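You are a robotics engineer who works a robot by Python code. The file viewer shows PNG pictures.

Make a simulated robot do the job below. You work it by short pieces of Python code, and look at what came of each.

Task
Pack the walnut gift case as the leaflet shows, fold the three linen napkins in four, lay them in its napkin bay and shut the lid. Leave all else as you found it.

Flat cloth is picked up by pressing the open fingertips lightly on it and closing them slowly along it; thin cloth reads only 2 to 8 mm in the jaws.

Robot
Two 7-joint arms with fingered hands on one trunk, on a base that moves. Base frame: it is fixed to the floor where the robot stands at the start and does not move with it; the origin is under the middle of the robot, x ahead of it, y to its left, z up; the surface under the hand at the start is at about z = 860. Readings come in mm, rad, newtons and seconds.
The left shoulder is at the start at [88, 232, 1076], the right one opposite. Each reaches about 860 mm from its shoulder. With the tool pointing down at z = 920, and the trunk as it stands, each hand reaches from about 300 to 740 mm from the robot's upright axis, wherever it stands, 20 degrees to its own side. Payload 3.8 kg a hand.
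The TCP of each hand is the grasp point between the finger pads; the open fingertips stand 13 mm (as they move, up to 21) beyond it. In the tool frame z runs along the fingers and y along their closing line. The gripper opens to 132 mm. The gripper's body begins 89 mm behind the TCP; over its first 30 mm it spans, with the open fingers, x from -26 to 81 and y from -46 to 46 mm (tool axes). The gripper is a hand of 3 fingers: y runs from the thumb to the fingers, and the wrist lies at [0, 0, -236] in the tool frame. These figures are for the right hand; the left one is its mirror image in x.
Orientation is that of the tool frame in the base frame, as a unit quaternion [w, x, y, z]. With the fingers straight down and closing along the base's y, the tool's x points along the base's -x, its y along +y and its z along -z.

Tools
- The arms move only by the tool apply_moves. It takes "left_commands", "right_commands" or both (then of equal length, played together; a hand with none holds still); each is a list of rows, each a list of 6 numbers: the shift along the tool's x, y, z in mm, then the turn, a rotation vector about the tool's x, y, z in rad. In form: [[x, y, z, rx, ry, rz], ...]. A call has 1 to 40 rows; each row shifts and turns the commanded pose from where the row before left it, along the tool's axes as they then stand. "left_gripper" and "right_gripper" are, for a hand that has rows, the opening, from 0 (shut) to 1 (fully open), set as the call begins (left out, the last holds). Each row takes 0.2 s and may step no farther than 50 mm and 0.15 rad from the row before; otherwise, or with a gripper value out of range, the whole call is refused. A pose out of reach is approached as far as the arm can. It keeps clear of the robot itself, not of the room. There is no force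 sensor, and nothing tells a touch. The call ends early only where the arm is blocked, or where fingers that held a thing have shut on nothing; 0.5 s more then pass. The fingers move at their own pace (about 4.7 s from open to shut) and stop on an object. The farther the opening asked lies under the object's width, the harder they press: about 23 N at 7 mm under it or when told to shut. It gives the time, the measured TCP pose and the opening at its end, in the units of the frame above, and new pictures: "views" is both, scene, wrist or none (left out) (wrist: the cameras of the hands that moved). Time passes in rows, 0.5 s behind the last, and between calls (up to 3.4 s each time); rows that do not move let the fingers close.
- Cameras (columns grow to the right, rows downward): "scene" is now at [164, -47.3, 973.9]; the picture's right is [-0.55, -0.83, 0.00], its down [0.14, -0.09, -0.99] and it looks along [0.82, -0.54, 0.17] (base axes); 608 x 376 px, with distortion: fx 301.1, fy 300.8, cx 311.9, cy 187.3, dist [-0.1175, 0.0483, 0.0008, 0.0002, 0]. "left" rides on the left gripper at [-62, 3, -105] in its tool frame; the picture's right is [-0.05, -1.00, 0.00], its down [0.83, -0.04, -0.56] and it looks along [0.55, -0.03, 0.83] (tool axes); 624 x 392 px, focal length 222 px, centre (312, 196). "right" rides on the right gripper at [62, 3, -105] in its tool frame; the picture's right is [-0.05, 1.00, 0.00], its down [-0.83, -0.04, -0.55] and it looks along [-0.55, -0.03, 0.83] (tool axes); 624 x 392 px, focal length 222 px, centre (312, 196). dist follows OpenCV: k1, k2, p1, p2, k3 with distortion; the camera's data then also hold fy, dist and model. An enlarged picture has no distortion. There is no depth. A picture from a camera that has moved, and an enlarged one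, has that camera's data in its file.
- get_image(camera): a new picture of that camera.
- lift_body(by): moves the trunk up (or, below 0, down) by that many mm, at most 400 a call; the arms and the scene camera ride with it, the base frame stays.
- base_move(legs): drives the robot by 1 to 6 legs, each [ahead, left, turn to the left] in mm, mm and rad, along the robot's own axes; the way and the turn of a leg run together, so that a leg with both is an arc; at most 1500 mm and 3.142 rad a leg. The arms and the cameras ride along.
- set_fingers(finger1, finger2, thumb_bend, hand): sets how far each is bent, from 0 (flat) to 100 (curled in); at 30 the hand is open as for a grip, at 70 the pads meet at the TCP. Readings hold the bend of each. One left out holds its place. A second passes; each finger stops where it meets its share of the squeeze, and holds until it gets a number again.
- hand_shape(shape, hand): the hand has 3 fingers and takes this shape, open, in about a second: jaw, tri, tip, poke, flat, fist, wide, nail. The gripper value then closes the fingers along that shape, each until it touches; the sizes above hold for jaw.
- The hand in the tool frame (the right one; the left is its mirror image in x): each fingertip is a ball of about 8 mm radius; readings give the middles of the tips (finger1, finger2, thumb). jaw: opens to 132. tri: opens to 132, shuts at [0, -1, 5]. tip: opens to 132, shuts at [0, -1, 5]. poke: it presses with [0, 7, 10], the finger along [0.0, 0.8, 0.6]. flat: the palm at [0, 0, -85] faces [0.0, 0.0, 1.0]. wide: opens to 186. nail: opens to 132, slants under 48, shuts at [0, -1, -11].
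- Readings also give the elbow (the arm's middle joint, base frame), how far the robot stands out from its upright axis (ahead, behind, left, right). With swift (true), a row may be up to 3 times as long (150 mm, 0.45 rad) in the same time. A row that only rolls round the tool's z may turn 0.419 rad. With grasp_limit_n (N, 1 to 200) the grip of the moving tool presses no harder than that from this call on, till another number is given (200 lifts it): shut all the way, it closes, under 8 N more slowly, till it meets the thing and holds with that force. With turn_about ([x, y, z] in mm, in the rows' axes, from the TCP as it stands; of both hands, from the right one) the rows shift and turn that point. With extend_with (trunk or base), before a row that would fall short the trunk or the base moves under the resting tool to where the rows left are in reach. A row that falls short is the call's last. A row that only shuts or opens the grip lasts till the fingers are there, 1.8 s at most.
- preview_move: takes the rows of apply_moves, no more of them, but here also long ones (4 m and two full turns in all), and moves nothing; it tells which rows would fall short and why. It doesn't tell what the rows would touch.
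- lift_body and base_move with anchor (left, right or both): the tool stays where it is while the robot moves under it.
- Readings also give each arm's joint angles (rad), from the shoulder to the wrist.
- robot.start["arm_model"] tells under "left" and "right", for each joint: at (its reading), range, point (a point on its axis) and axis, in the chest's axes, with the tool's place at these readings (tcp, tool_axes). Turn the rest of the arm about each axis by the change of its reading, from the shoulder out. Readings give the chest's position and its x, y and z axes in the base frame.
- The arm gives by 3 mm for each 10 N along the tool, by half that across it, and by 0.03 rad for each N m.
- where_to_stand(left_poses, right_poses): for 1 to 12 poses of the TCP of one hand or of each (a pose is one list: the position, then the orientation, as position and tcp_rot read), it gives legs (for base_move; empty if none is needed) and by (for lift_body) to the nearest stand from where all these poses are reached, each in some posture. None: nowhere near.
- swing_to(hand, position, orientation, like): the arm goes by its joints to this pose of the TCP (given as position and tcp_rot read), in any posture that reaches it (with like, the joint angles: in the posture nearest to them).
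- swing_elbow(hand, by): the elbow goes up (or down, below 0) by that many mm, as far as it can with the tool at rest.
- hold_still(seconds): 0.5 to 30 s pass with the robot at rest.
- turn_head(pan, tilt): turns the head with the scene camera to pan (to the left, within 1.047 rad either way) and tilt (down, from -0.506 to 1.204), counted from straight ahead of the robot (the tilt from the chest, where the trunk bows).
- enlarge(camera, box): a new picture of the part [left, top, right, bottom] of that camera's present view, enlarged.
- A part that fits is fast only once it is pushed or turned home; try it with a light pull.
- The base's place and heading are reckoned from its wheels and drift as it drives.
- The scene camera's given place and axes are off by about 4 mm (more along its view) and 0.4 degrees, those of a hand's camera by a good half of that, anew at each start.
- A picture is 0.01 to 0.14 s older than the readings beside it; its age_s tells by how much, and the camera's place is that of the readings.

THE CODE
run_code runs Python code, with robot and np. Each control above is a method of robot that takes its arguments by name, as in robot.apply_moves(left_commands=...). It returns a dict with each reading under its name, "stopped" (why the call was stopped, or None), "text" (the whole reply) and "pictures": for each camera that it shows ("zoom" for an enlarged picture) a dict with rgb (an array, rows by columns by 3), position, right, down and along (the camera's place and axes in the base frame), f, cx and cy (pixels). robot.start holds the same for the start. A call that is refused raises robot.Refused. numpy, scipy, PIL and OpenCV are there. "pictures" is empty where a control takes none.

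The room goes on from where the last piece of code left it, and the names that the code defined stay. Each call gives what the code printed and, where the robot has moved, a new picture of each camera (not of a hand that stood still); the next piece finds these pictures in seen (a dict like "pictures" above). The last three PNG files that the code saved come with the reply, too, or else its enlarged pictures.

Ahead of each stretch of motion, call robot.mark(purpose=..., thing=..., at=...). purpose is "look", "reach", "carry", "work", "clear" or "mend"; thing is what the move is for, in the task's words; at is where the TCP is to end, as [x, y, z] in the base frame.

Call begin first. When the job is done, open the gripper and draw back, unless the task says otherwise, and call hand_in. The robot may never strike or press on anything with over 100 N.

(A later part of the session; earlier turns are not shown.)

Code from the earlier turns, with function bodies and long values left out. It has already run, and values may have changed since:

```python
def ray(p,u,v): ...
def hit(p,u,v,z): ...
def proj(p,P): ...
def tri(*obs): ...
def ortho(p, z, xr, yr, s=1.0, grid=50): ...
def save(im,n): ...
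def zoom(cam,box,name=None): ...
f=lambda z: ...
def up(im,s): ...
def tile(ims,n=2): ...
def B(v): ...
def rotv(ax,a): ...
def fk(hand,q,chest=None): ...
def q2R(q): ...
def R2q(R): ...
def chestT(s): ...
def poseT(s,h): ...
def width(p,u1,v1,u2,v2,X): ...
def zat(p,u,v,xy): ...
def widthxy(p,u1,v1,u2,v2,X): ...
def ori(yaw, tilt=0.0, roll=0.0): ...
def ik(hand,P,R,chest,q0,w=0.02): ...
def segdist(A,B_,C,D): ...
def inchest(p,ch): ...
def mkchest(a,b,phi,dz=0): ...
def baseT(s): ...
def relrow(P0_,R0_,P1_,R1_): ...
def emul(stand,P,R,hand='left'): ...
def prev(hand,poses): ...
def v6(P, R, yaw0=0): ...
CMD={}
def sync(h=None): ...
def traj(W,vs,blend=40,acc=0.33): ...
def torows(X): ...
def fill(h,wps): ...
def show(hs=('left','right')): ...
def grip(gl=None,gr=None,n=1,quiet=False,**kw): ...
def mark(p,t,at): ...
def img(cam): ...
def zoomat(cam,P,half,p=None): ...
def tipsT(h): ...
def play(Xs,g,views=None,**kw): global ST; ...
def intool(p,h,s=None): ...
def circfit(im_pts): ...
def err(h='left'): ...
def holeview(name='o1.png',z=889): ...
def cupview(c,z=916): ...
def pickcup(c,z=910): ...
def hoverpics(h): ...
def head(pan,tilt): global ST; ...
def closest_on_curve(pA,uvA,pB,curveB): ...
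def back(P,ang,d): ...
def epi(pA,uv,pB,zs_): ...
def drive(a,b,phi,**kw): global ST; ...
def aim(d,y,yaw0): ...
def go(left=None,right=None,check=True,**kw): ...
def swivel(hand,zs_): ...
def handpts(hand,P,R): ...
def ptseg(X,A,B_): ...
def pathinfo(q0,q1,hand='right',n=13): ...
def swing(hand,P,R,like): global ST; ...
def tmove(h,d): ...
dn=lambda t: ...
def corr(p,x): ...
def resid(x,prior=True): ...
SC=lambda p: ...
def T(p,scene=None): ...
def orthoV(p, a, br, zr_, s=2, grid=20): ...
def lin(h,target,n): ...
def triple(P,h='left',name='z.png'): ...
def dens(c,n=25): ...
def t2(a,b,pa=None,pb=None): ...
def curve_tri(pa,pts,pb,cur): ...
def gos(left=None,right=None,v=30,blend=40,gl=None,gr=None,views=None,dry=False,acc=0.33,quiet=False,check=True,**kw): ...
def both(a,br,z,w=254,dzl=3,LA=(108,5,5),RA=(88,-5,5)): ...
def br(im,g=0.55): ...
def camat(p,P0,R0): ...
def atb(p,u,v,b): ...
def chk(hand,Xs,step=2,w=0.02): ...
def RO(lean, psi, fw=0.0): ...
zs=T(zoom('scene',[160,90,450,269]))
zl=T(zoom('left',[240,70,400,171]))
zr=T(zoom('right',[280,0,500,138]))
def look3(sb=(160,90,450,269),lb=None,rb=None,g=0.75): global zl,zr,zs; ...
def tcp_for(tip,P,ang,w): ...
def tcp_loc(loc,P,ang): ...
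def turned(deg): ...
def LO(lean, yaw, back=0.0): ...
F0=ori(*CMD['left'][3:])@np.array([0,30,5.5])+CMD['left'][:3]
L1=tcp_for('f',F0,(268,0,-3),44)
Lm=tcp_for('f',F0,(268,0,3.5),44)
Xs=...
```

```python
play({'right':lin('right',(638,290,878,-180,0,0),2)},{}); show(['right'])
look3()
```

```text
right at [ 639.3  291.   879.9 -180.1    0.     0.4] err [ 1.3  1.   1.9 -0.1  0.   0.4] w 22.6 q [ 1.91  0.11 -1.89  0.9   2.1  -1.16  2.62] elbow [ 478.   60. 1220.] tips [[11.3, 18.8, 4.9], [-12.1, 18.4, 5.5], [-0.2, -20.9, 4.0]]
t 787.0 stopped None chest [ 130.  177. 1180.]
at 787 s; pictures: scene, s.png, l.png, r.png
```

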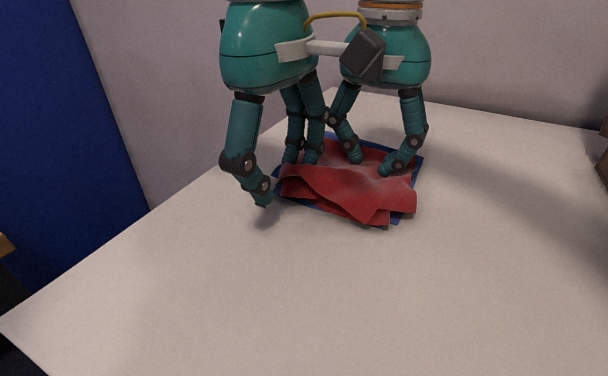

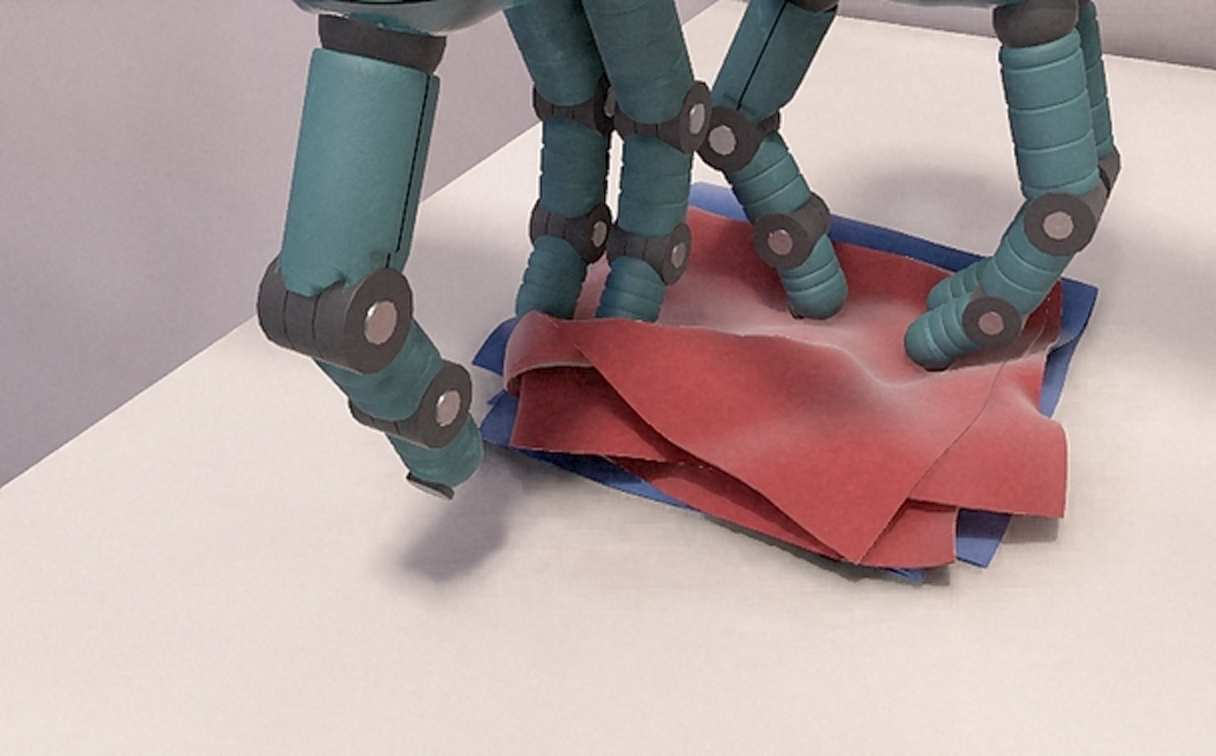

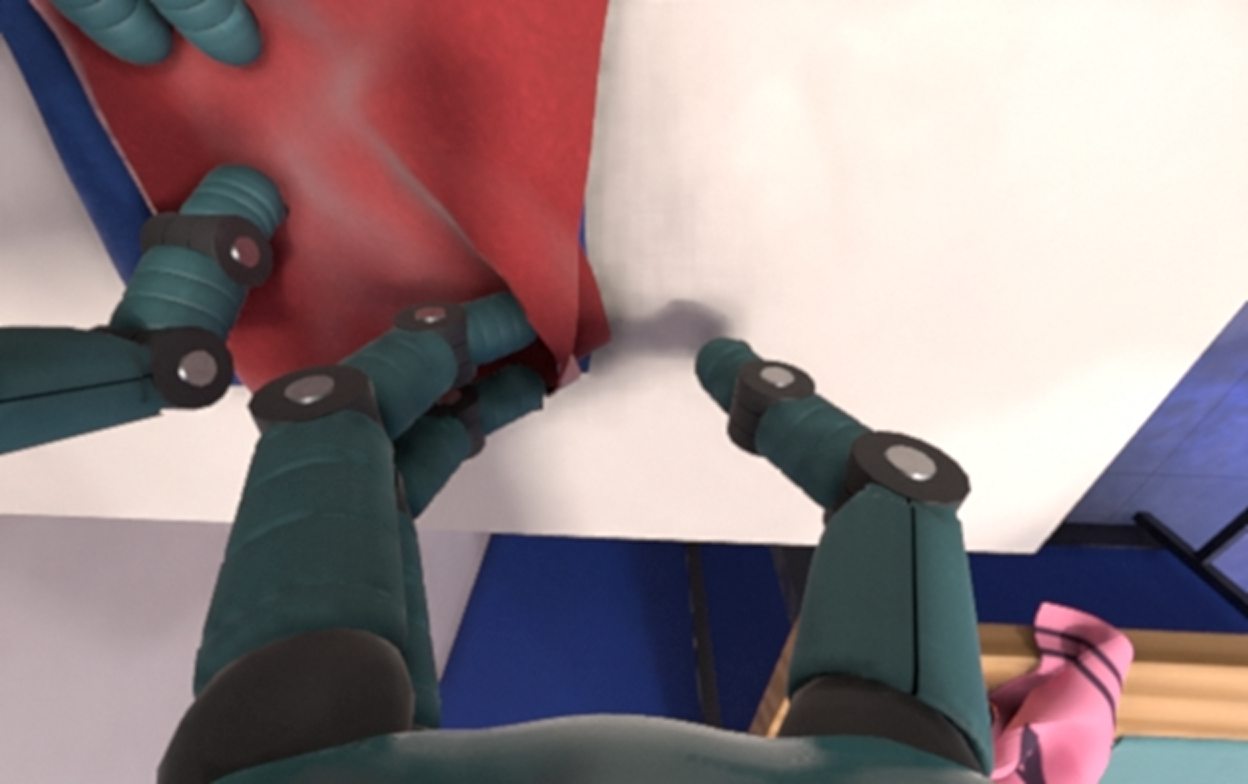

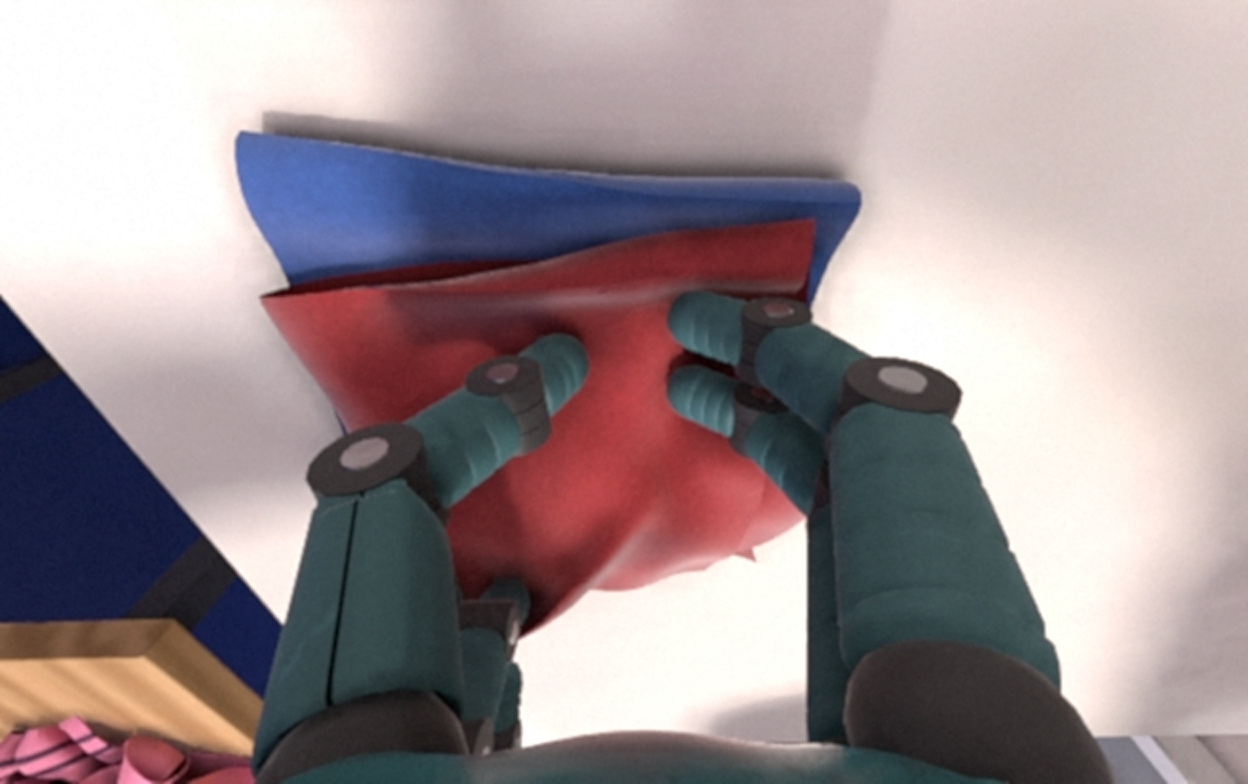

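```python
mark('mend','red napkin',(495,350,895))
P1=tcp_for('f',(546,350,897),(268,0,-3),44); P2=tcp_for('f',(527,351,891),(268,0,-3),44)
XL=np.concatenate([np.array([CMD['left']]),lin('left',P1,4)]); XL=np.concatenate([XL,np.linspace(XL[-1],np.array(P2,float),5)[1:]])
XR=np.array([CMD['right']]+[[638,290,877,-180,0,0]]*(len(XL)-1),float)
play({'left':XL,'right':XR},{}); show()
look3()
```

```text
left at [494.2 352.3 895.5 268.2   0.1  -2.4] err [-2.6  0.3  0.6  0.2  0.1  0.6] w 43.3 q [ 1.54  1.13 -1.52  2.23  1.44 -1.28  1.4 ] elbow [ 412.  630. 1217.] tips [[-12.4, 29.9, 4.3], [12.0, 29.5, 4.4], [0.1, -31.0, 3.5]]
right at [ 639.4  291.5  879.7 -180.1    0.2    0.4] err [ 1.4  1.5  2.7 -0.1  0.2  0.4] w 22.9 q [ 1.91  0.11 -1.89  0.9   2.1  -1.16  2.62] elbow [ 478.   61. 1220.] tips [[11.3, 18.8, 4.9], [-13.2, 18.9, 5.6], [-0.2, -20.9, 4.0]]
t 789.4 stopped None chest [ 130.  177. 1179.]
at 789 s; pictures: scene, left, s.png, l.png, r.png
```

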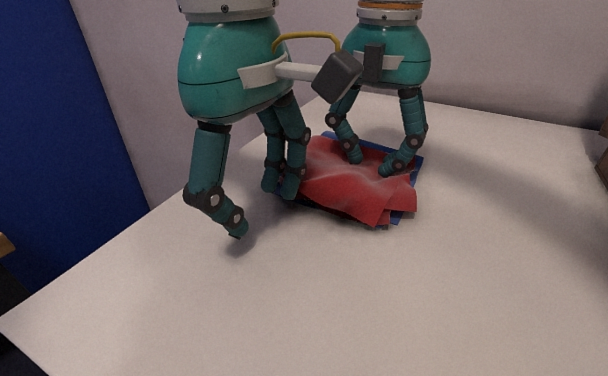

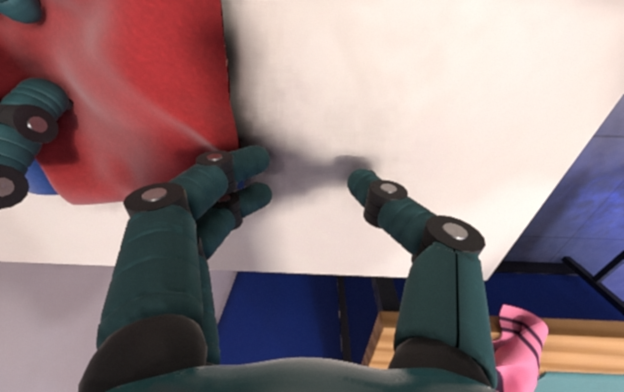

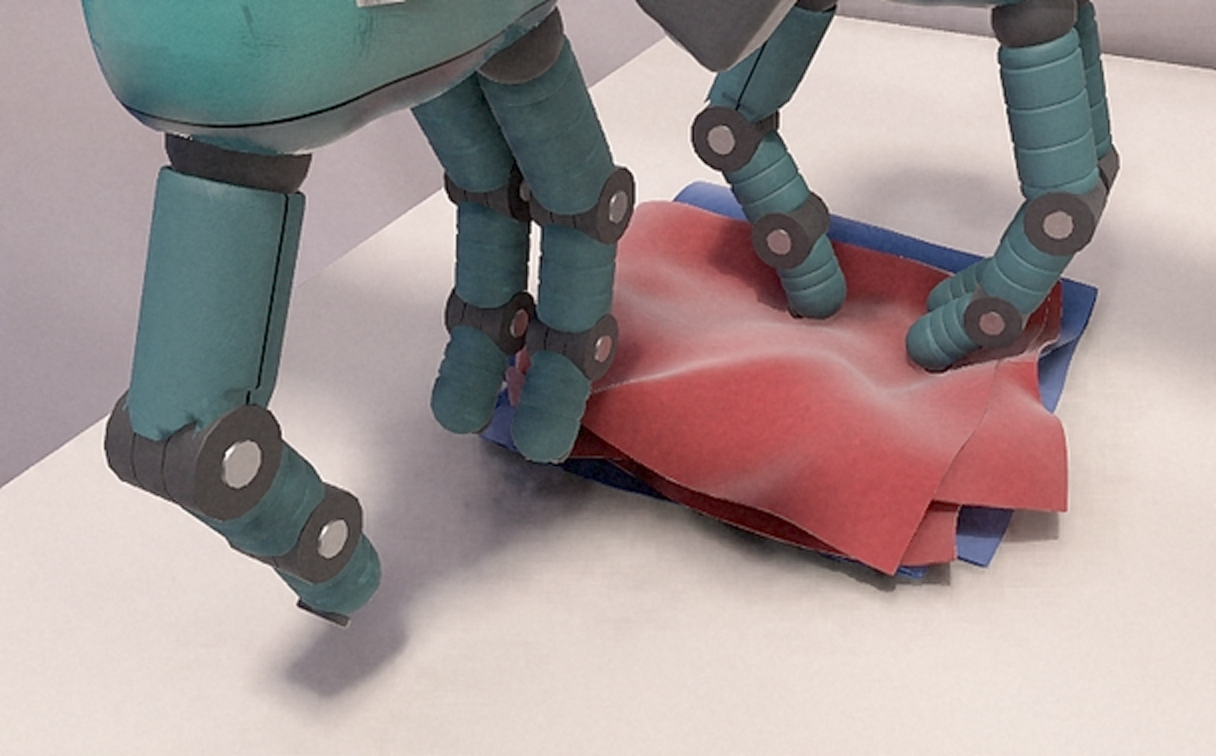

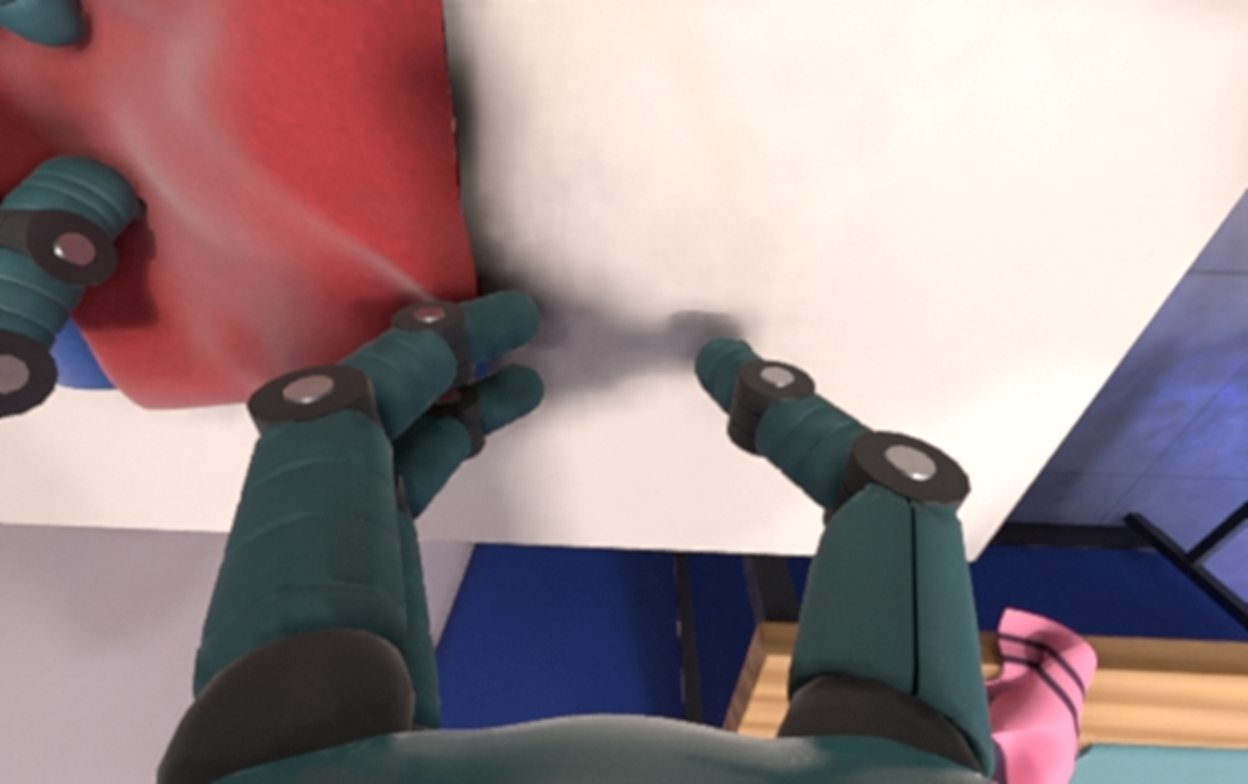

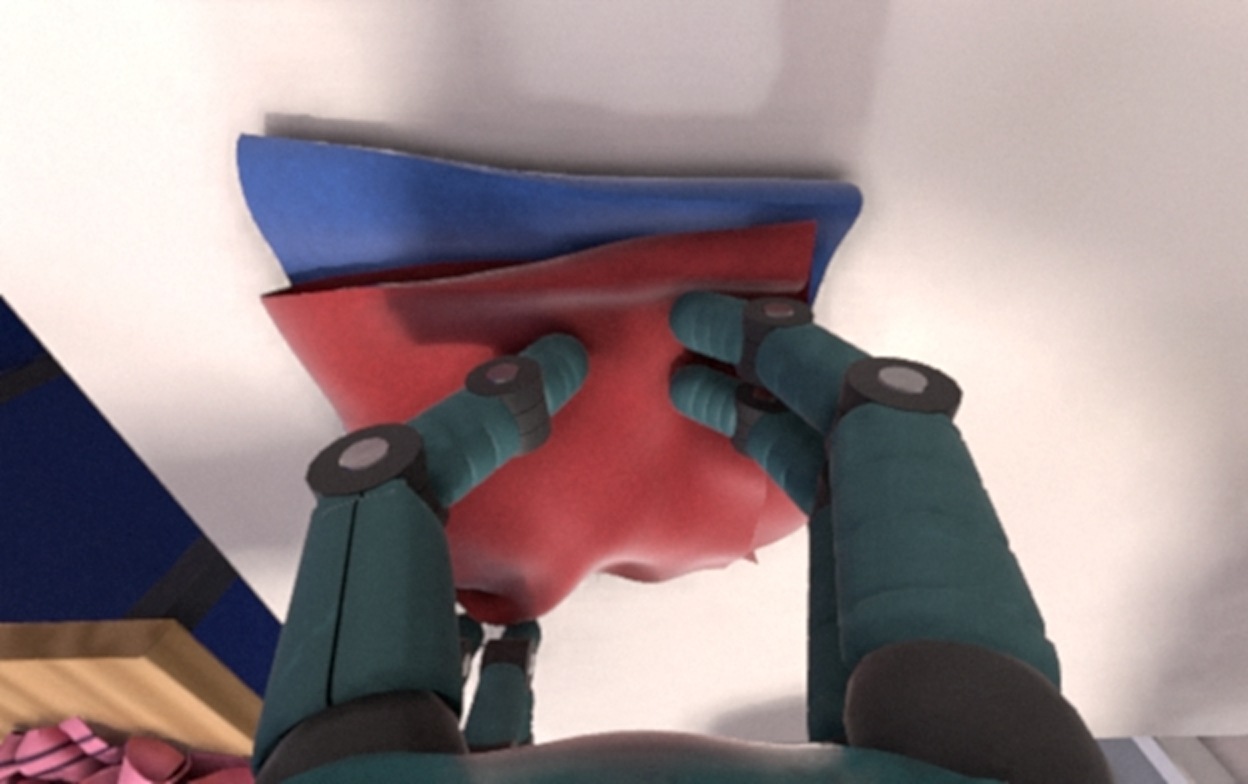

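```python
mark('clear','red napkin',(505,385,945))
gos(left=[(490,354,910,268,0,-3),(500,385,945,245,0,-2)],v=[12,26],blend=12,gl=50)
look3()
```

```text
left at [497.2 384.2 945.5 244.9   0.1  -1.7] err [-2.8 -0.8  0.5 -0.1  0.1  0.3] w 48.8 q [ 1.6   1.29 -1.45  2.25  1.6  -1.32  0.85] elbow [ 379.  656. 1247.] tips [[-12.5, 33.4, 4.5], [12.0, 32.4, 5.2], [0.3, -34.7, 3.7]]
t 791.3 stopped None chest [ 130.  177. 1180.]
at 791 s; pictures: scene, left, s.png, l.png, r.png
```

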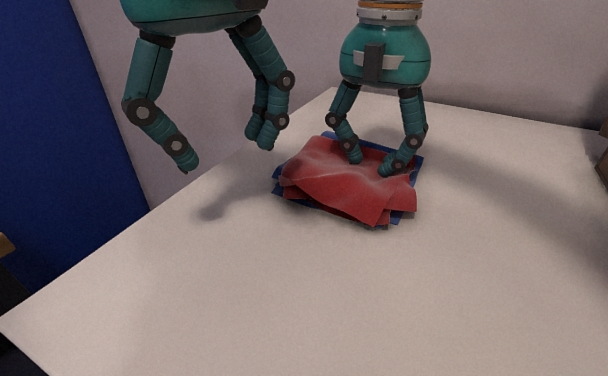

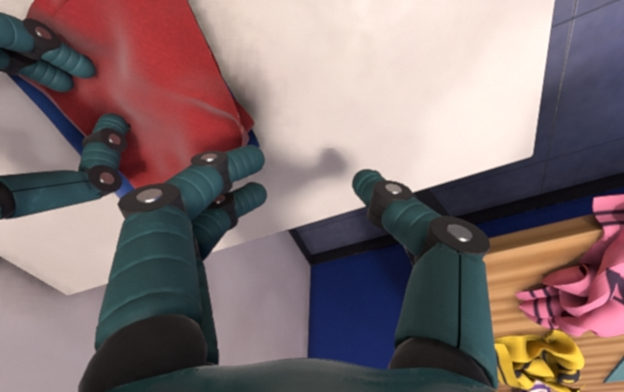

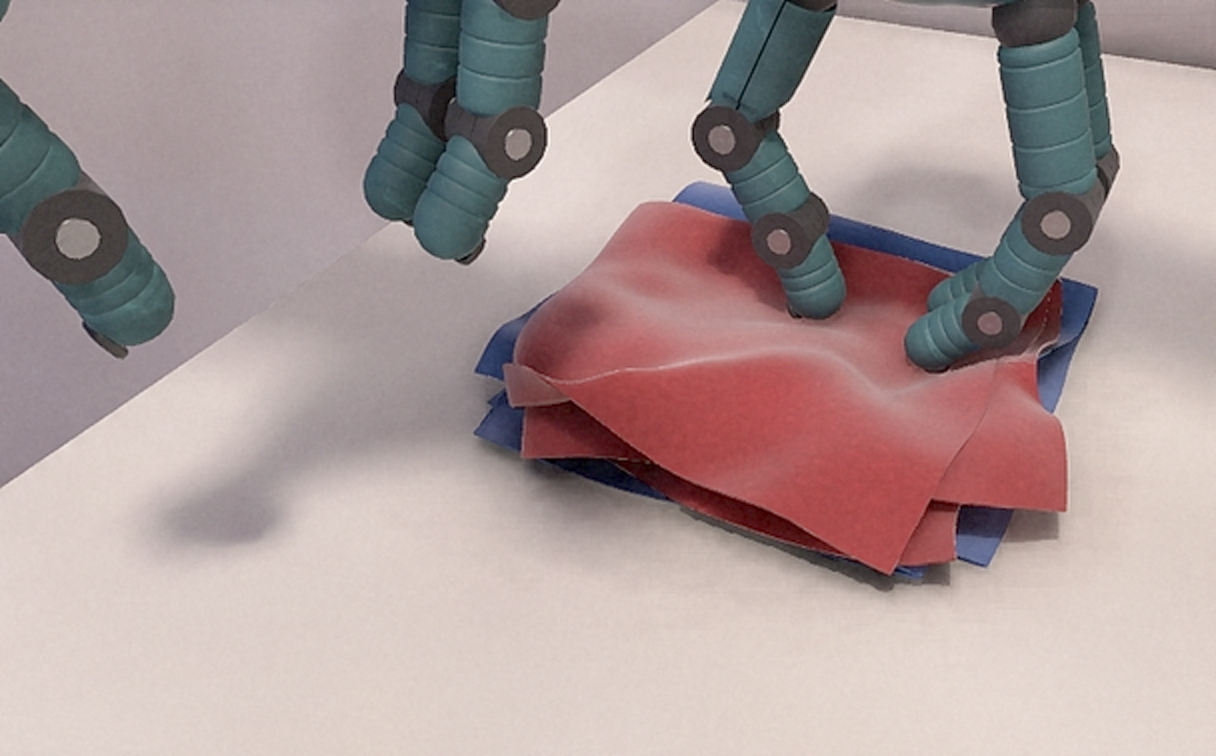

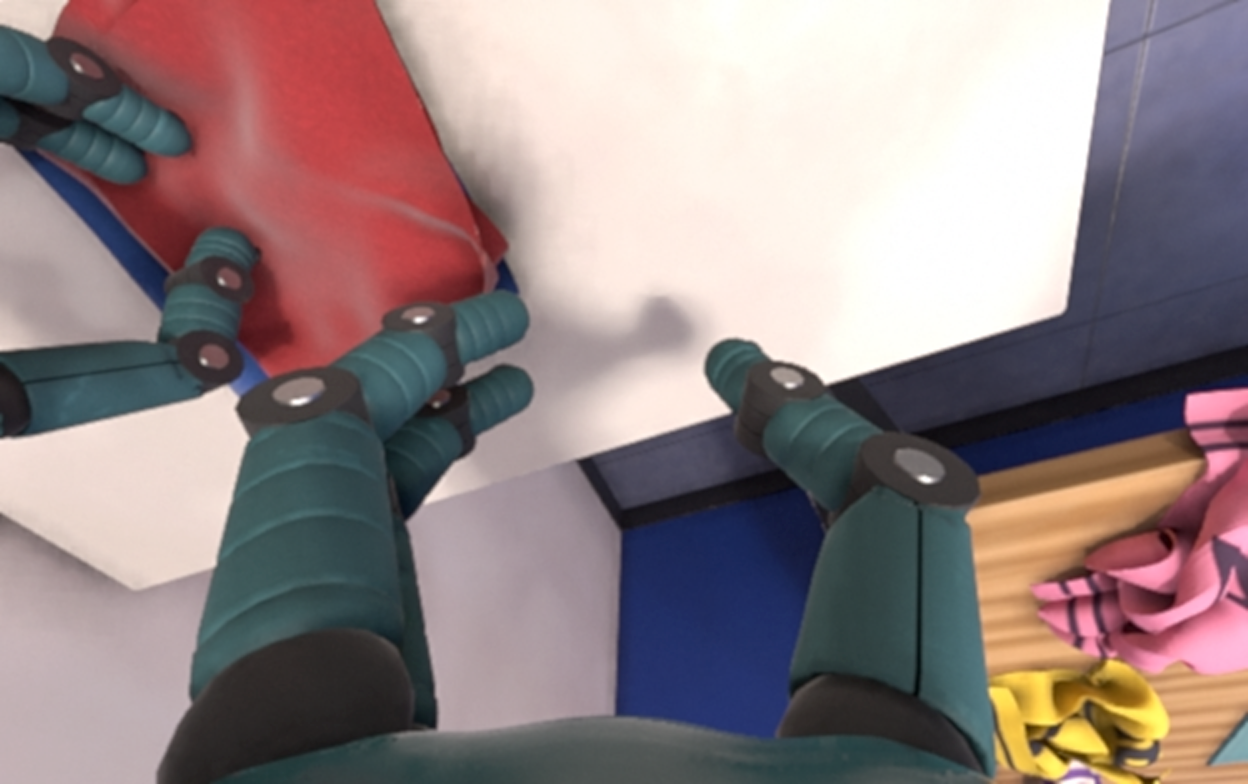

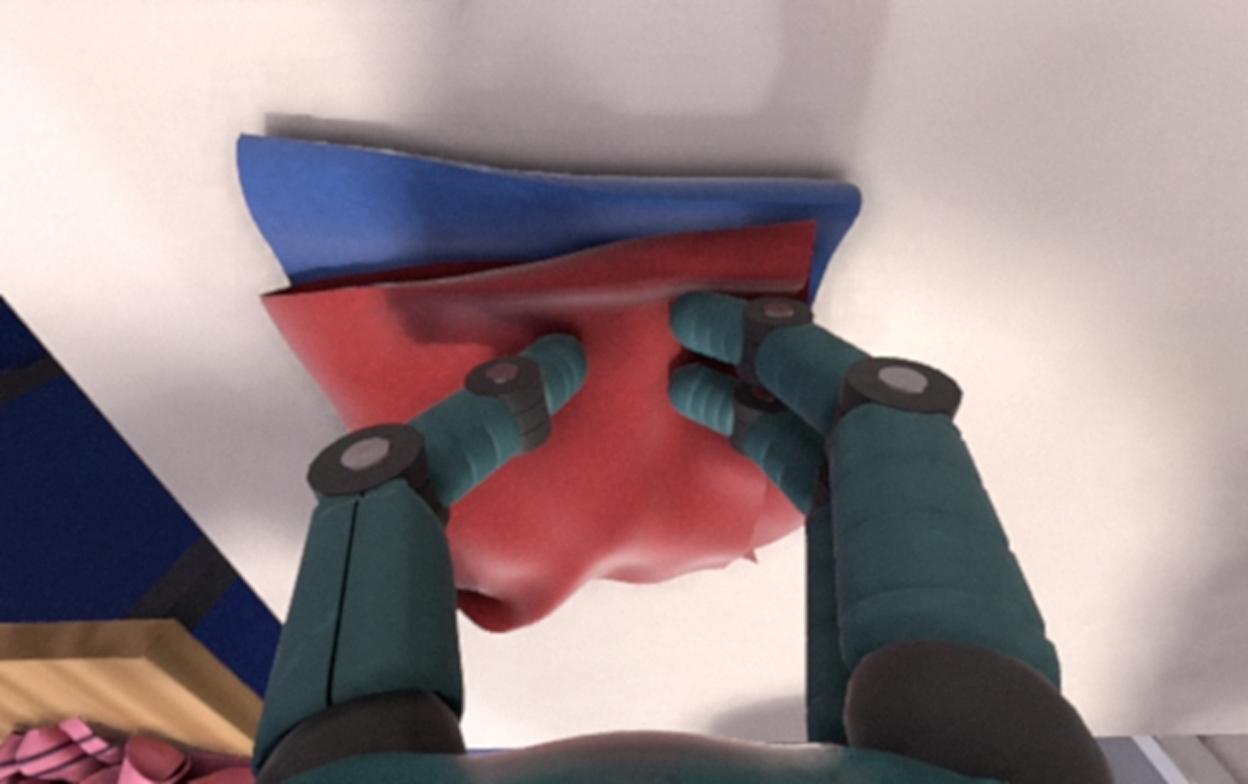

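```python
mark('reach','red and blue napkins',(608,302,920))
Lw=[(504,385,946,242,0,-2),(520,382,950,226,0,-2),(560,355,945,200,0,-1.5),(608,302,920,180,0,-1.3)]
Rw=[(638,290,892,-180,0,0),(636,255,955,-180,0,3),(638,90,1035,-180,0,10),(640,-110,1088,-180,0,18)]
Xs=gos(left=Lw,right=Rw,v=[7,26,36,36],blend=15,dry=True)
chk('right',Xs['right'],5)
d=np.linalg.norm(Xs['left'][:,:2]-Xs['right'][:,:2],axis=1); print(d.round())
gos(left=Lw,right=Rw,v=[7,26,36,36],blend=15)
look3(rb=(60,50,210,144))
```

```text
18 rows: every row is in reach
left 
[ 638.  290.  877. -180.    0.   -0.] [ 1.91  0.11 -1.89  0.9   2.1  -1.16  2.62] 0.0 elbow [ 477.   61. 1219.] leaf 313
[ 636.  258.  949. -180.    0.    3.] [ 2.02  0.32 -1.85  1.16  2.13 -1.16  2.65] 0.0 elbow [ 484.    8. 1279.] leaf 297
[ 638.  110. 1025. -180.    0.    9.] [ 2.08  0.86 -1.83  1.56  2.14 -1.14  2.52] 0.0 elbow [ 455. -153. 1334.] leaf 238
[ 639.  -53. 1073. -180.    0.   16.] [ 2.04  1.28 -1.81  1.58  2.22 -1.28  2.15] 0.0 elbow [ 384. -270. 1329.] leaf 202
[ 640. -110. 1088. -180.    0.   18.] [ 2.02  1.38 -1.8   1.5   2.26 -1.36  1.99] 0.0 elbow [ 362. -292. 1323.] leaf 197
[168. 166. 165. 166. 168. 171. 183. 200. 220. 240. 262. 284. 305. 328. 350. 373. 395. 409. 413.]
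left at [605.7 301.5 920.2 180.   -0.4  -1. ] err [-2.3 -0.5  0.2 -0.  -0.4  0.3] w 48.8 q [ 1.61  0.88 -1.44  1.71  1.63 -1.37 -0.43] elbow [ 460.  560. 1211.] tips [[-12.5, 33.4, 4.5], [12.0, 32.4, 5.2], [0.3, -34.7, 3.7]]
right at [ 639.3 -110.2 1087.6 -180.3    0.    18.1] err [-0.7 -0.2 -0.4 -0.3  0.   0.1] w 21.8 q [ 2.    1.39 -1.77  1.51  2.25 -1.36  2.01] elbow [ 361. -294. 1321.] tips [[11.3, 18.8, 4.9], [-12.1, 19.9, 6.4], [-0.2, -20.9, 4.0]]
t 795.3 stopped None chest [ 131.  177. 1179.]
at 795 s; pictures: scene, right, left, s.png, l.png, r.png
```

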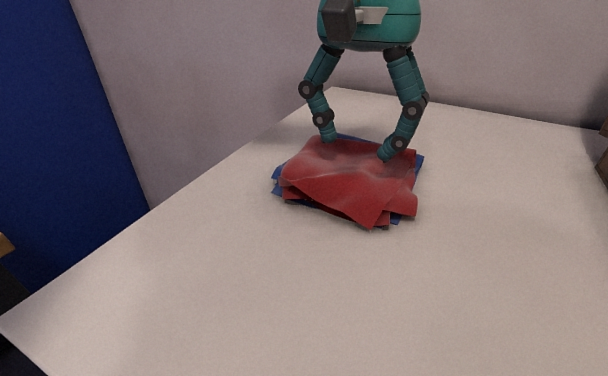

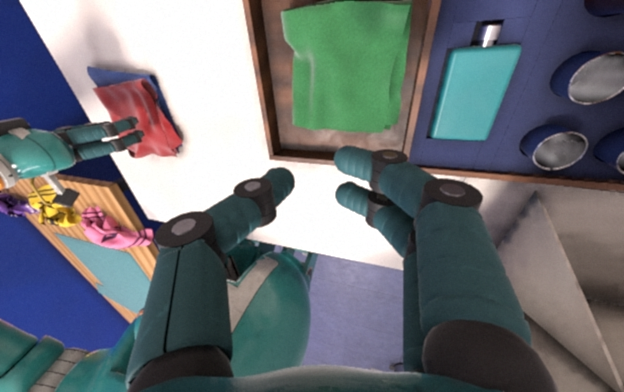

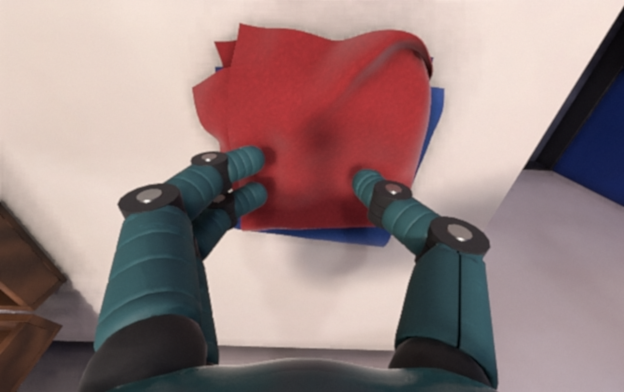

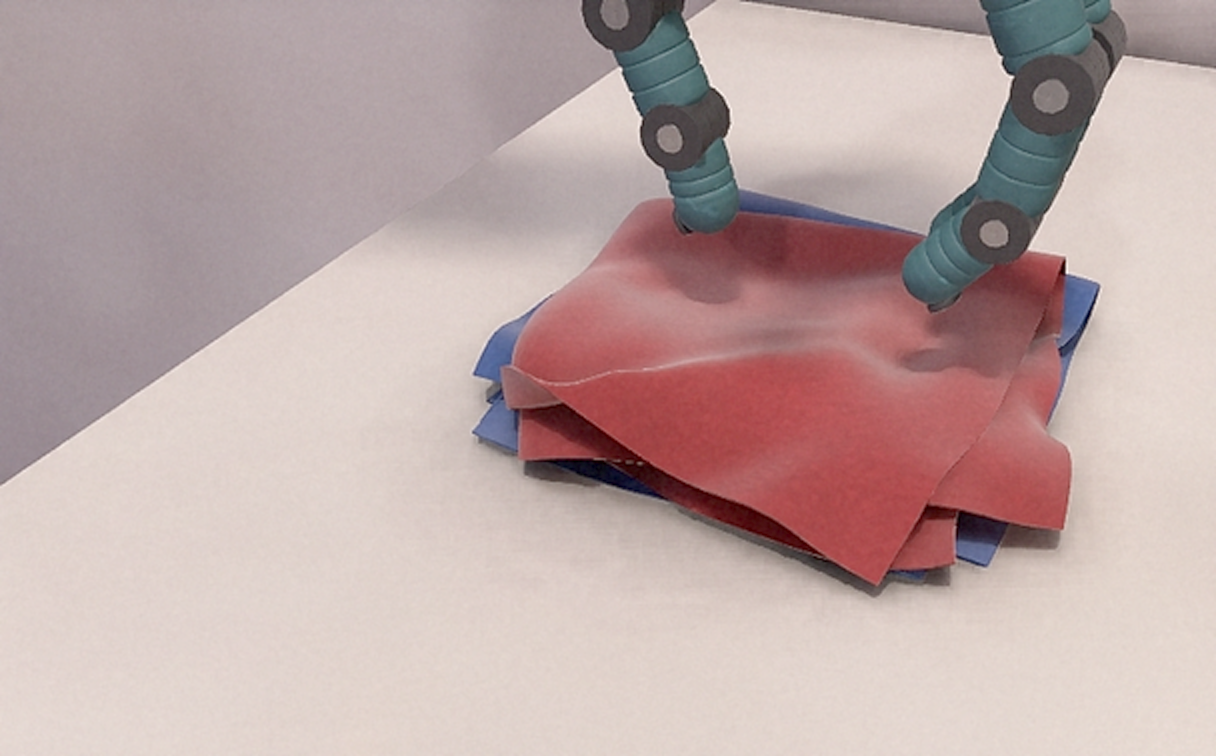

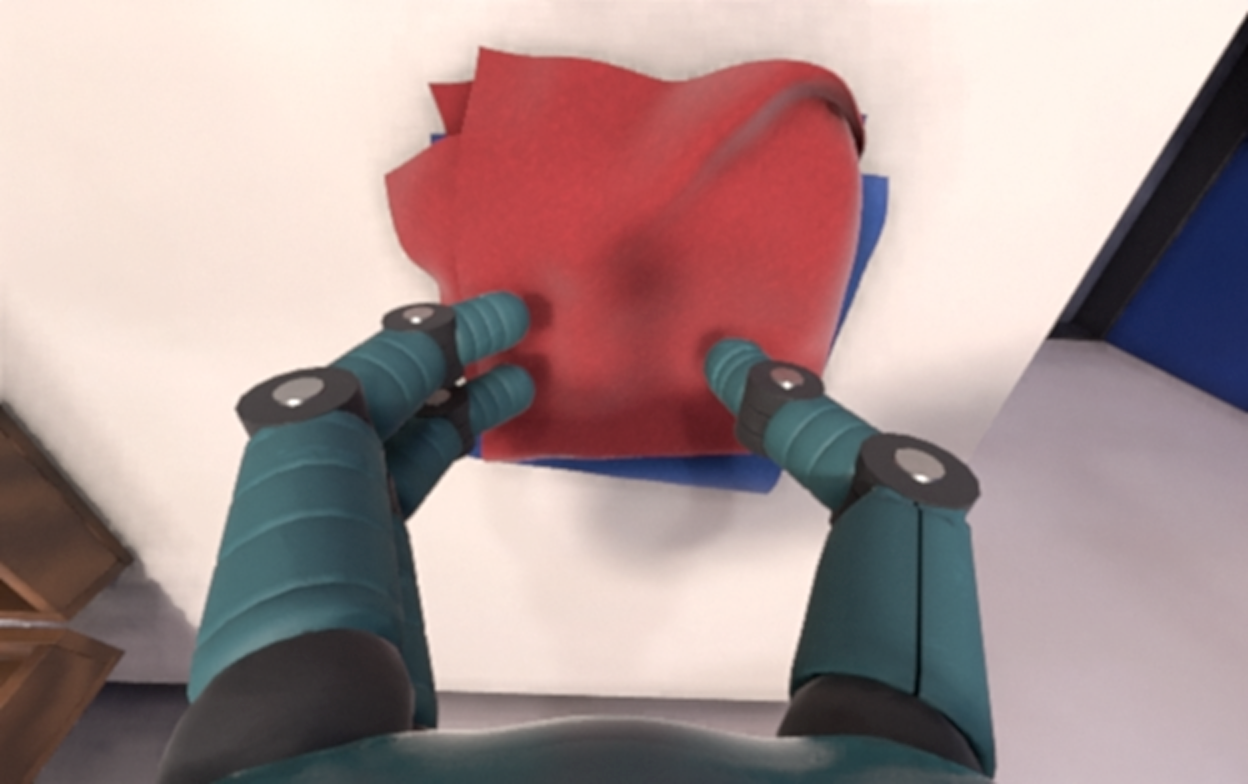

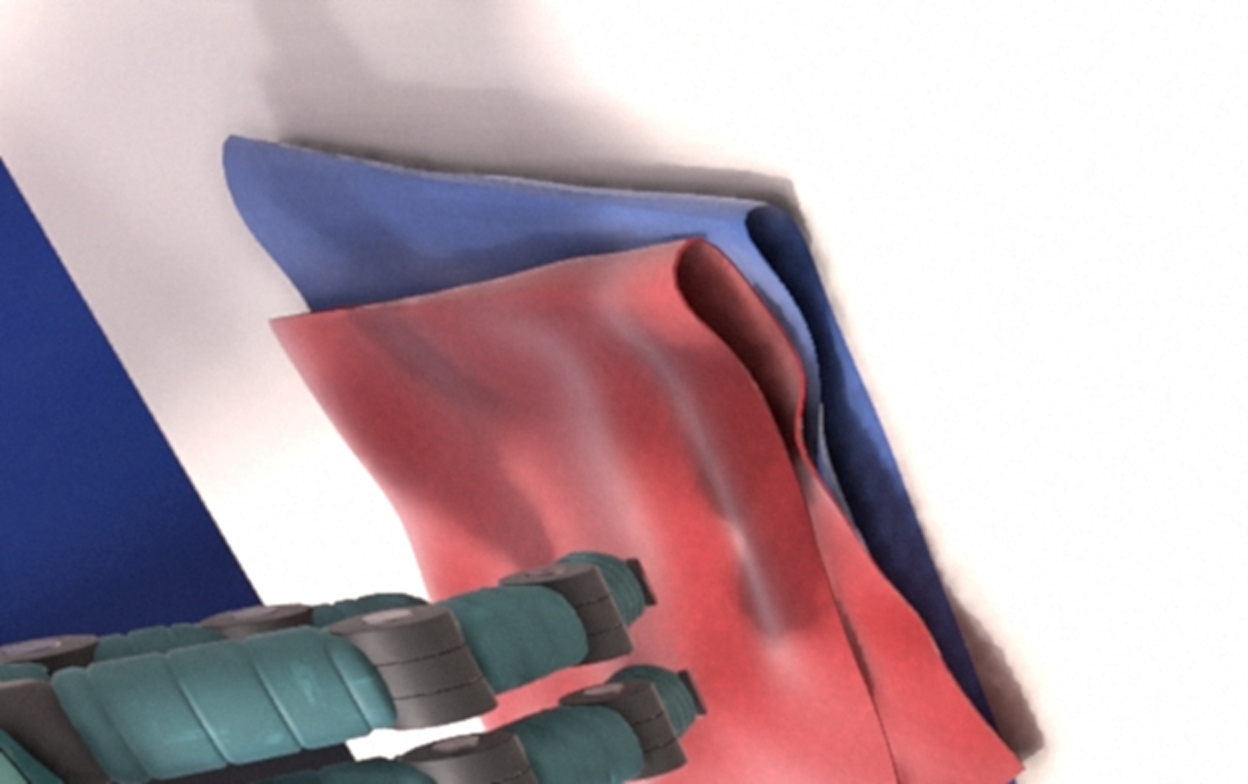

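```python
for n,(a,b) in dict(C=((878,584),(480,47)),A=((954,565),(429,84)),D=((1062,529),(386,177)),FR=((1064,256),(484,460)),P=((473,375),(888,177)),bNL=((473,433),(866,114)),bNR=((992,563),(431,134))).items():
    print(n,t2(a,b,zs,zl))
print('bFL',t2((768,492),(230,135),zl,zr))
save(br(ortho(zl,878,(500,730),(200,430),3.2,25),0.8),'o.png')
print(tipsT('left'))
```

```text
C (array([534.01, 259.28, 866.35]), [1.8, 1.8])
A (array([543.46, 244.76, 870.52]), [1.9, 1.9])
D (array([568.97, 225.45, 868.99]), [1.7, 1.7])
FR (array([672.5 , 248.48, 886.71]), [1.1, 1.1])
P (array([560.67, 385.64, 869.39]), [2.1, 2.1])
bNL (array([544.32, 375.59, 863.32]), [2.2, 2.2])
bNR (array([557.  , 238.82, 862.11]), [1.0, 1.0])
bFL (array([697.26, 375.88, 875.48]), [1.5, 1.5])
[[593.2  268.07 916.37]
 [617.7  269.05 915.49]
 [606.03 336.17 915.89]]
at 795 s; pictures: o.png
```

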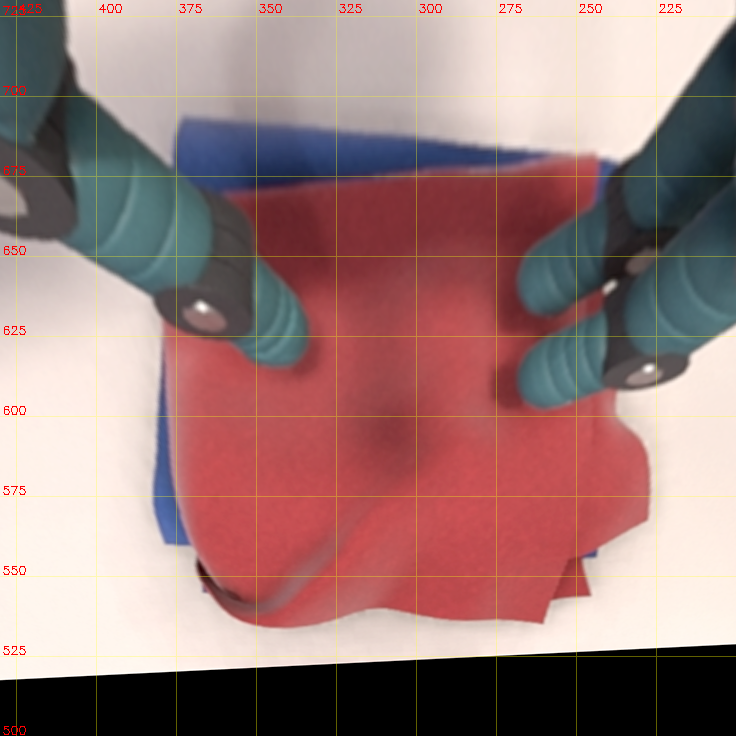

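```python
mark('work','red and blue napkins',(610,302,881))
gos(left=[(610,302,892,180,0,-1.3),(610,302,881.5,180,0,-1.3)],v=[12,5],blend=6)
print(tipsT('left'))
look3(rb=(60,50,210,144))
```

```text
left at [608.4 301.9 882.5 180.   -0.2  -1.1] err [-1.6 -0.1  1.  -0.  -0.2  0.2] w 48.8 q [ 1.57  0.85 -1.49  1.68  1.58 -1.3  -0.44] elbow [ 462.  555. 1193.] tips [[-11.9, 32.1, 5.1], [12.0, 32.4, 5.2], [0.3, -34.7, 3.7]]
t 796.8 stopped None chest [ 131.  177. 1179.]
[[596.48 269.69 878.07]
 [620.38 269.38 877.87]
 [608.71 336.5  878.13]]
at 797 s; pictures: scene, left, s.png, l.png, r.png
```

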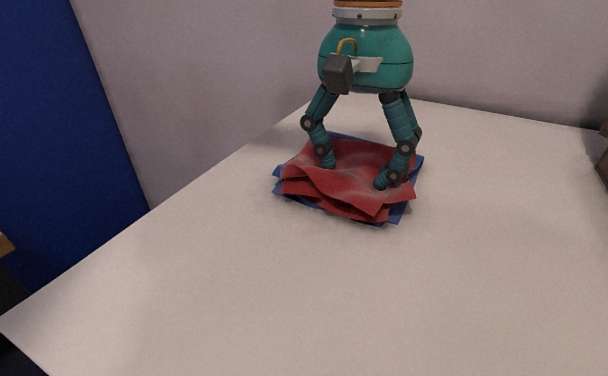

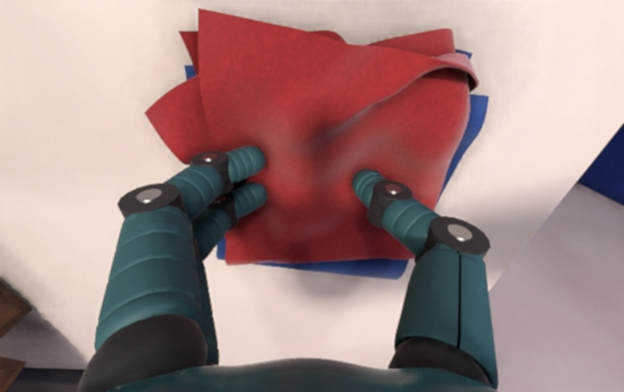

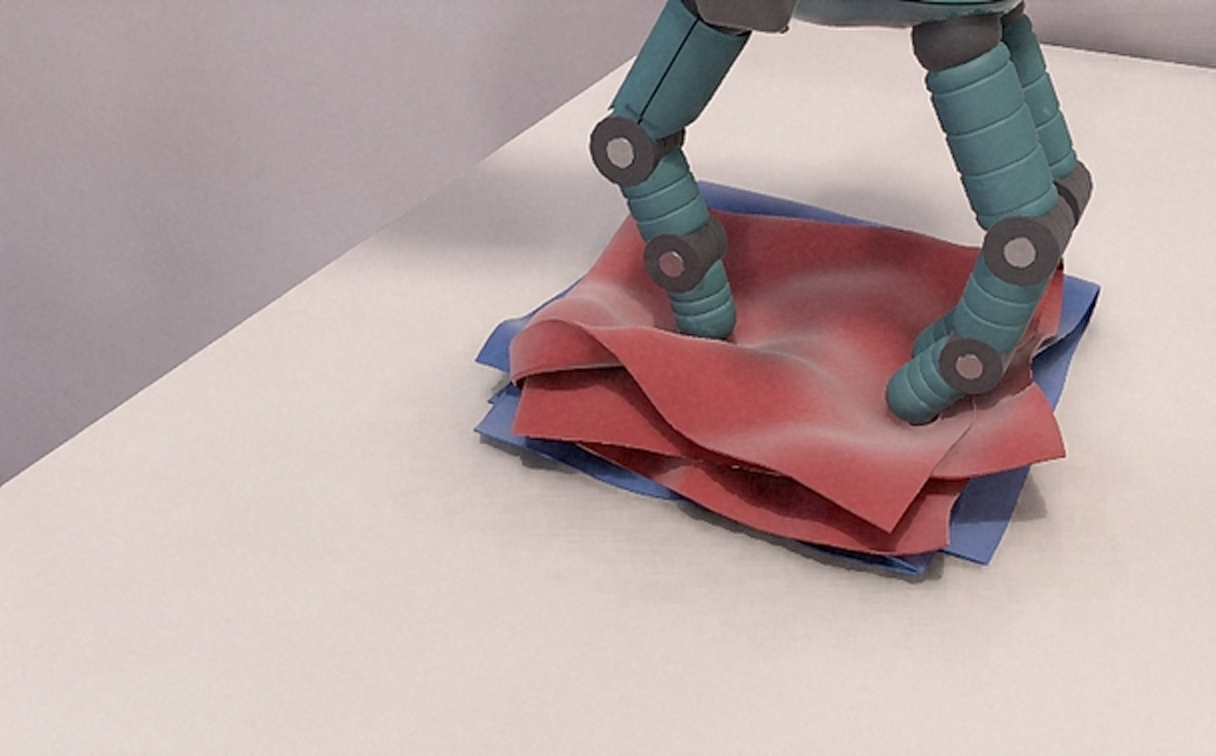

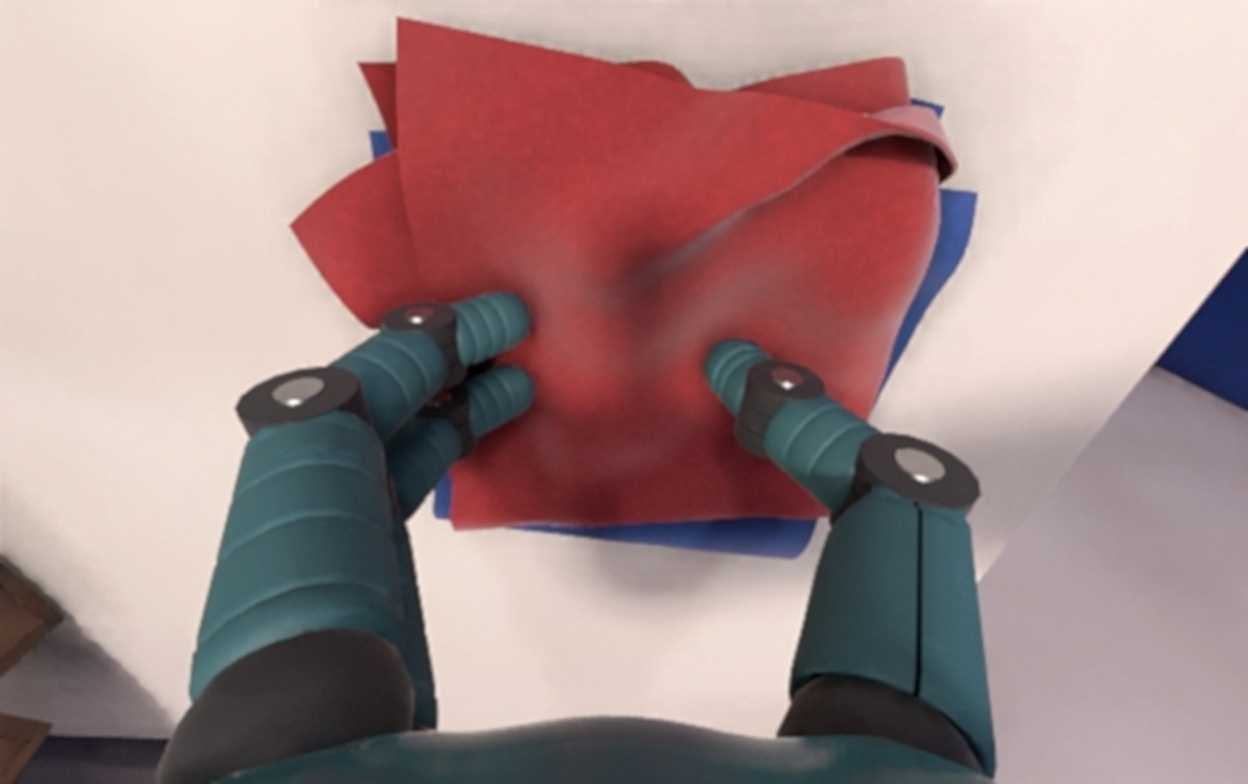

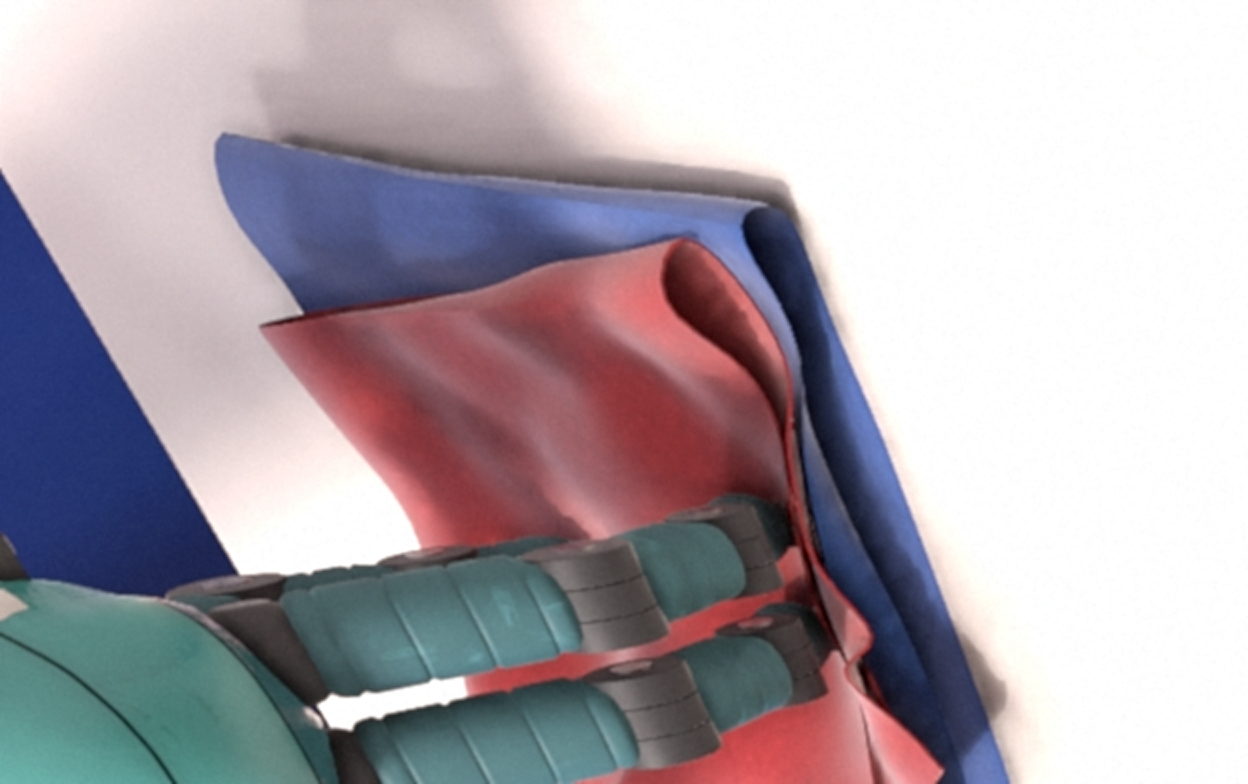

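```python
mark('carry','red and blue napkins',(610,427,880))
X=np.array([CMD['left'],[610,302,880.3,180,0,-1.3]]+[[610,302+d,880.3,180,0,-1.3] for d in (3,8,15,23,31,37,40)],float)
play({'left':X},{}); show(['left'])
look3(rb=(50,50,200,144))
```

```text
left at [607.8 340.5 881.7 180.   -0.1  -1.4] err [-2.2 -1.5  1.4 -0.  -0.1 -0.1] w 50.0 q [ 1.53  0.95 -1.48  1.72  1.58 -1.29 -0.5 ] elbow [ 446.  585. 1194.] tips [[-12.3, 33.0, 5.7], [12.4, 32.5, 6.3], [0.3, -34.7, 3.7]]
t 798.9 stopped None chest [ 131.  177. 1179.]
at 799 s; pictures: scene, left, s.png, l.png, r.png
```

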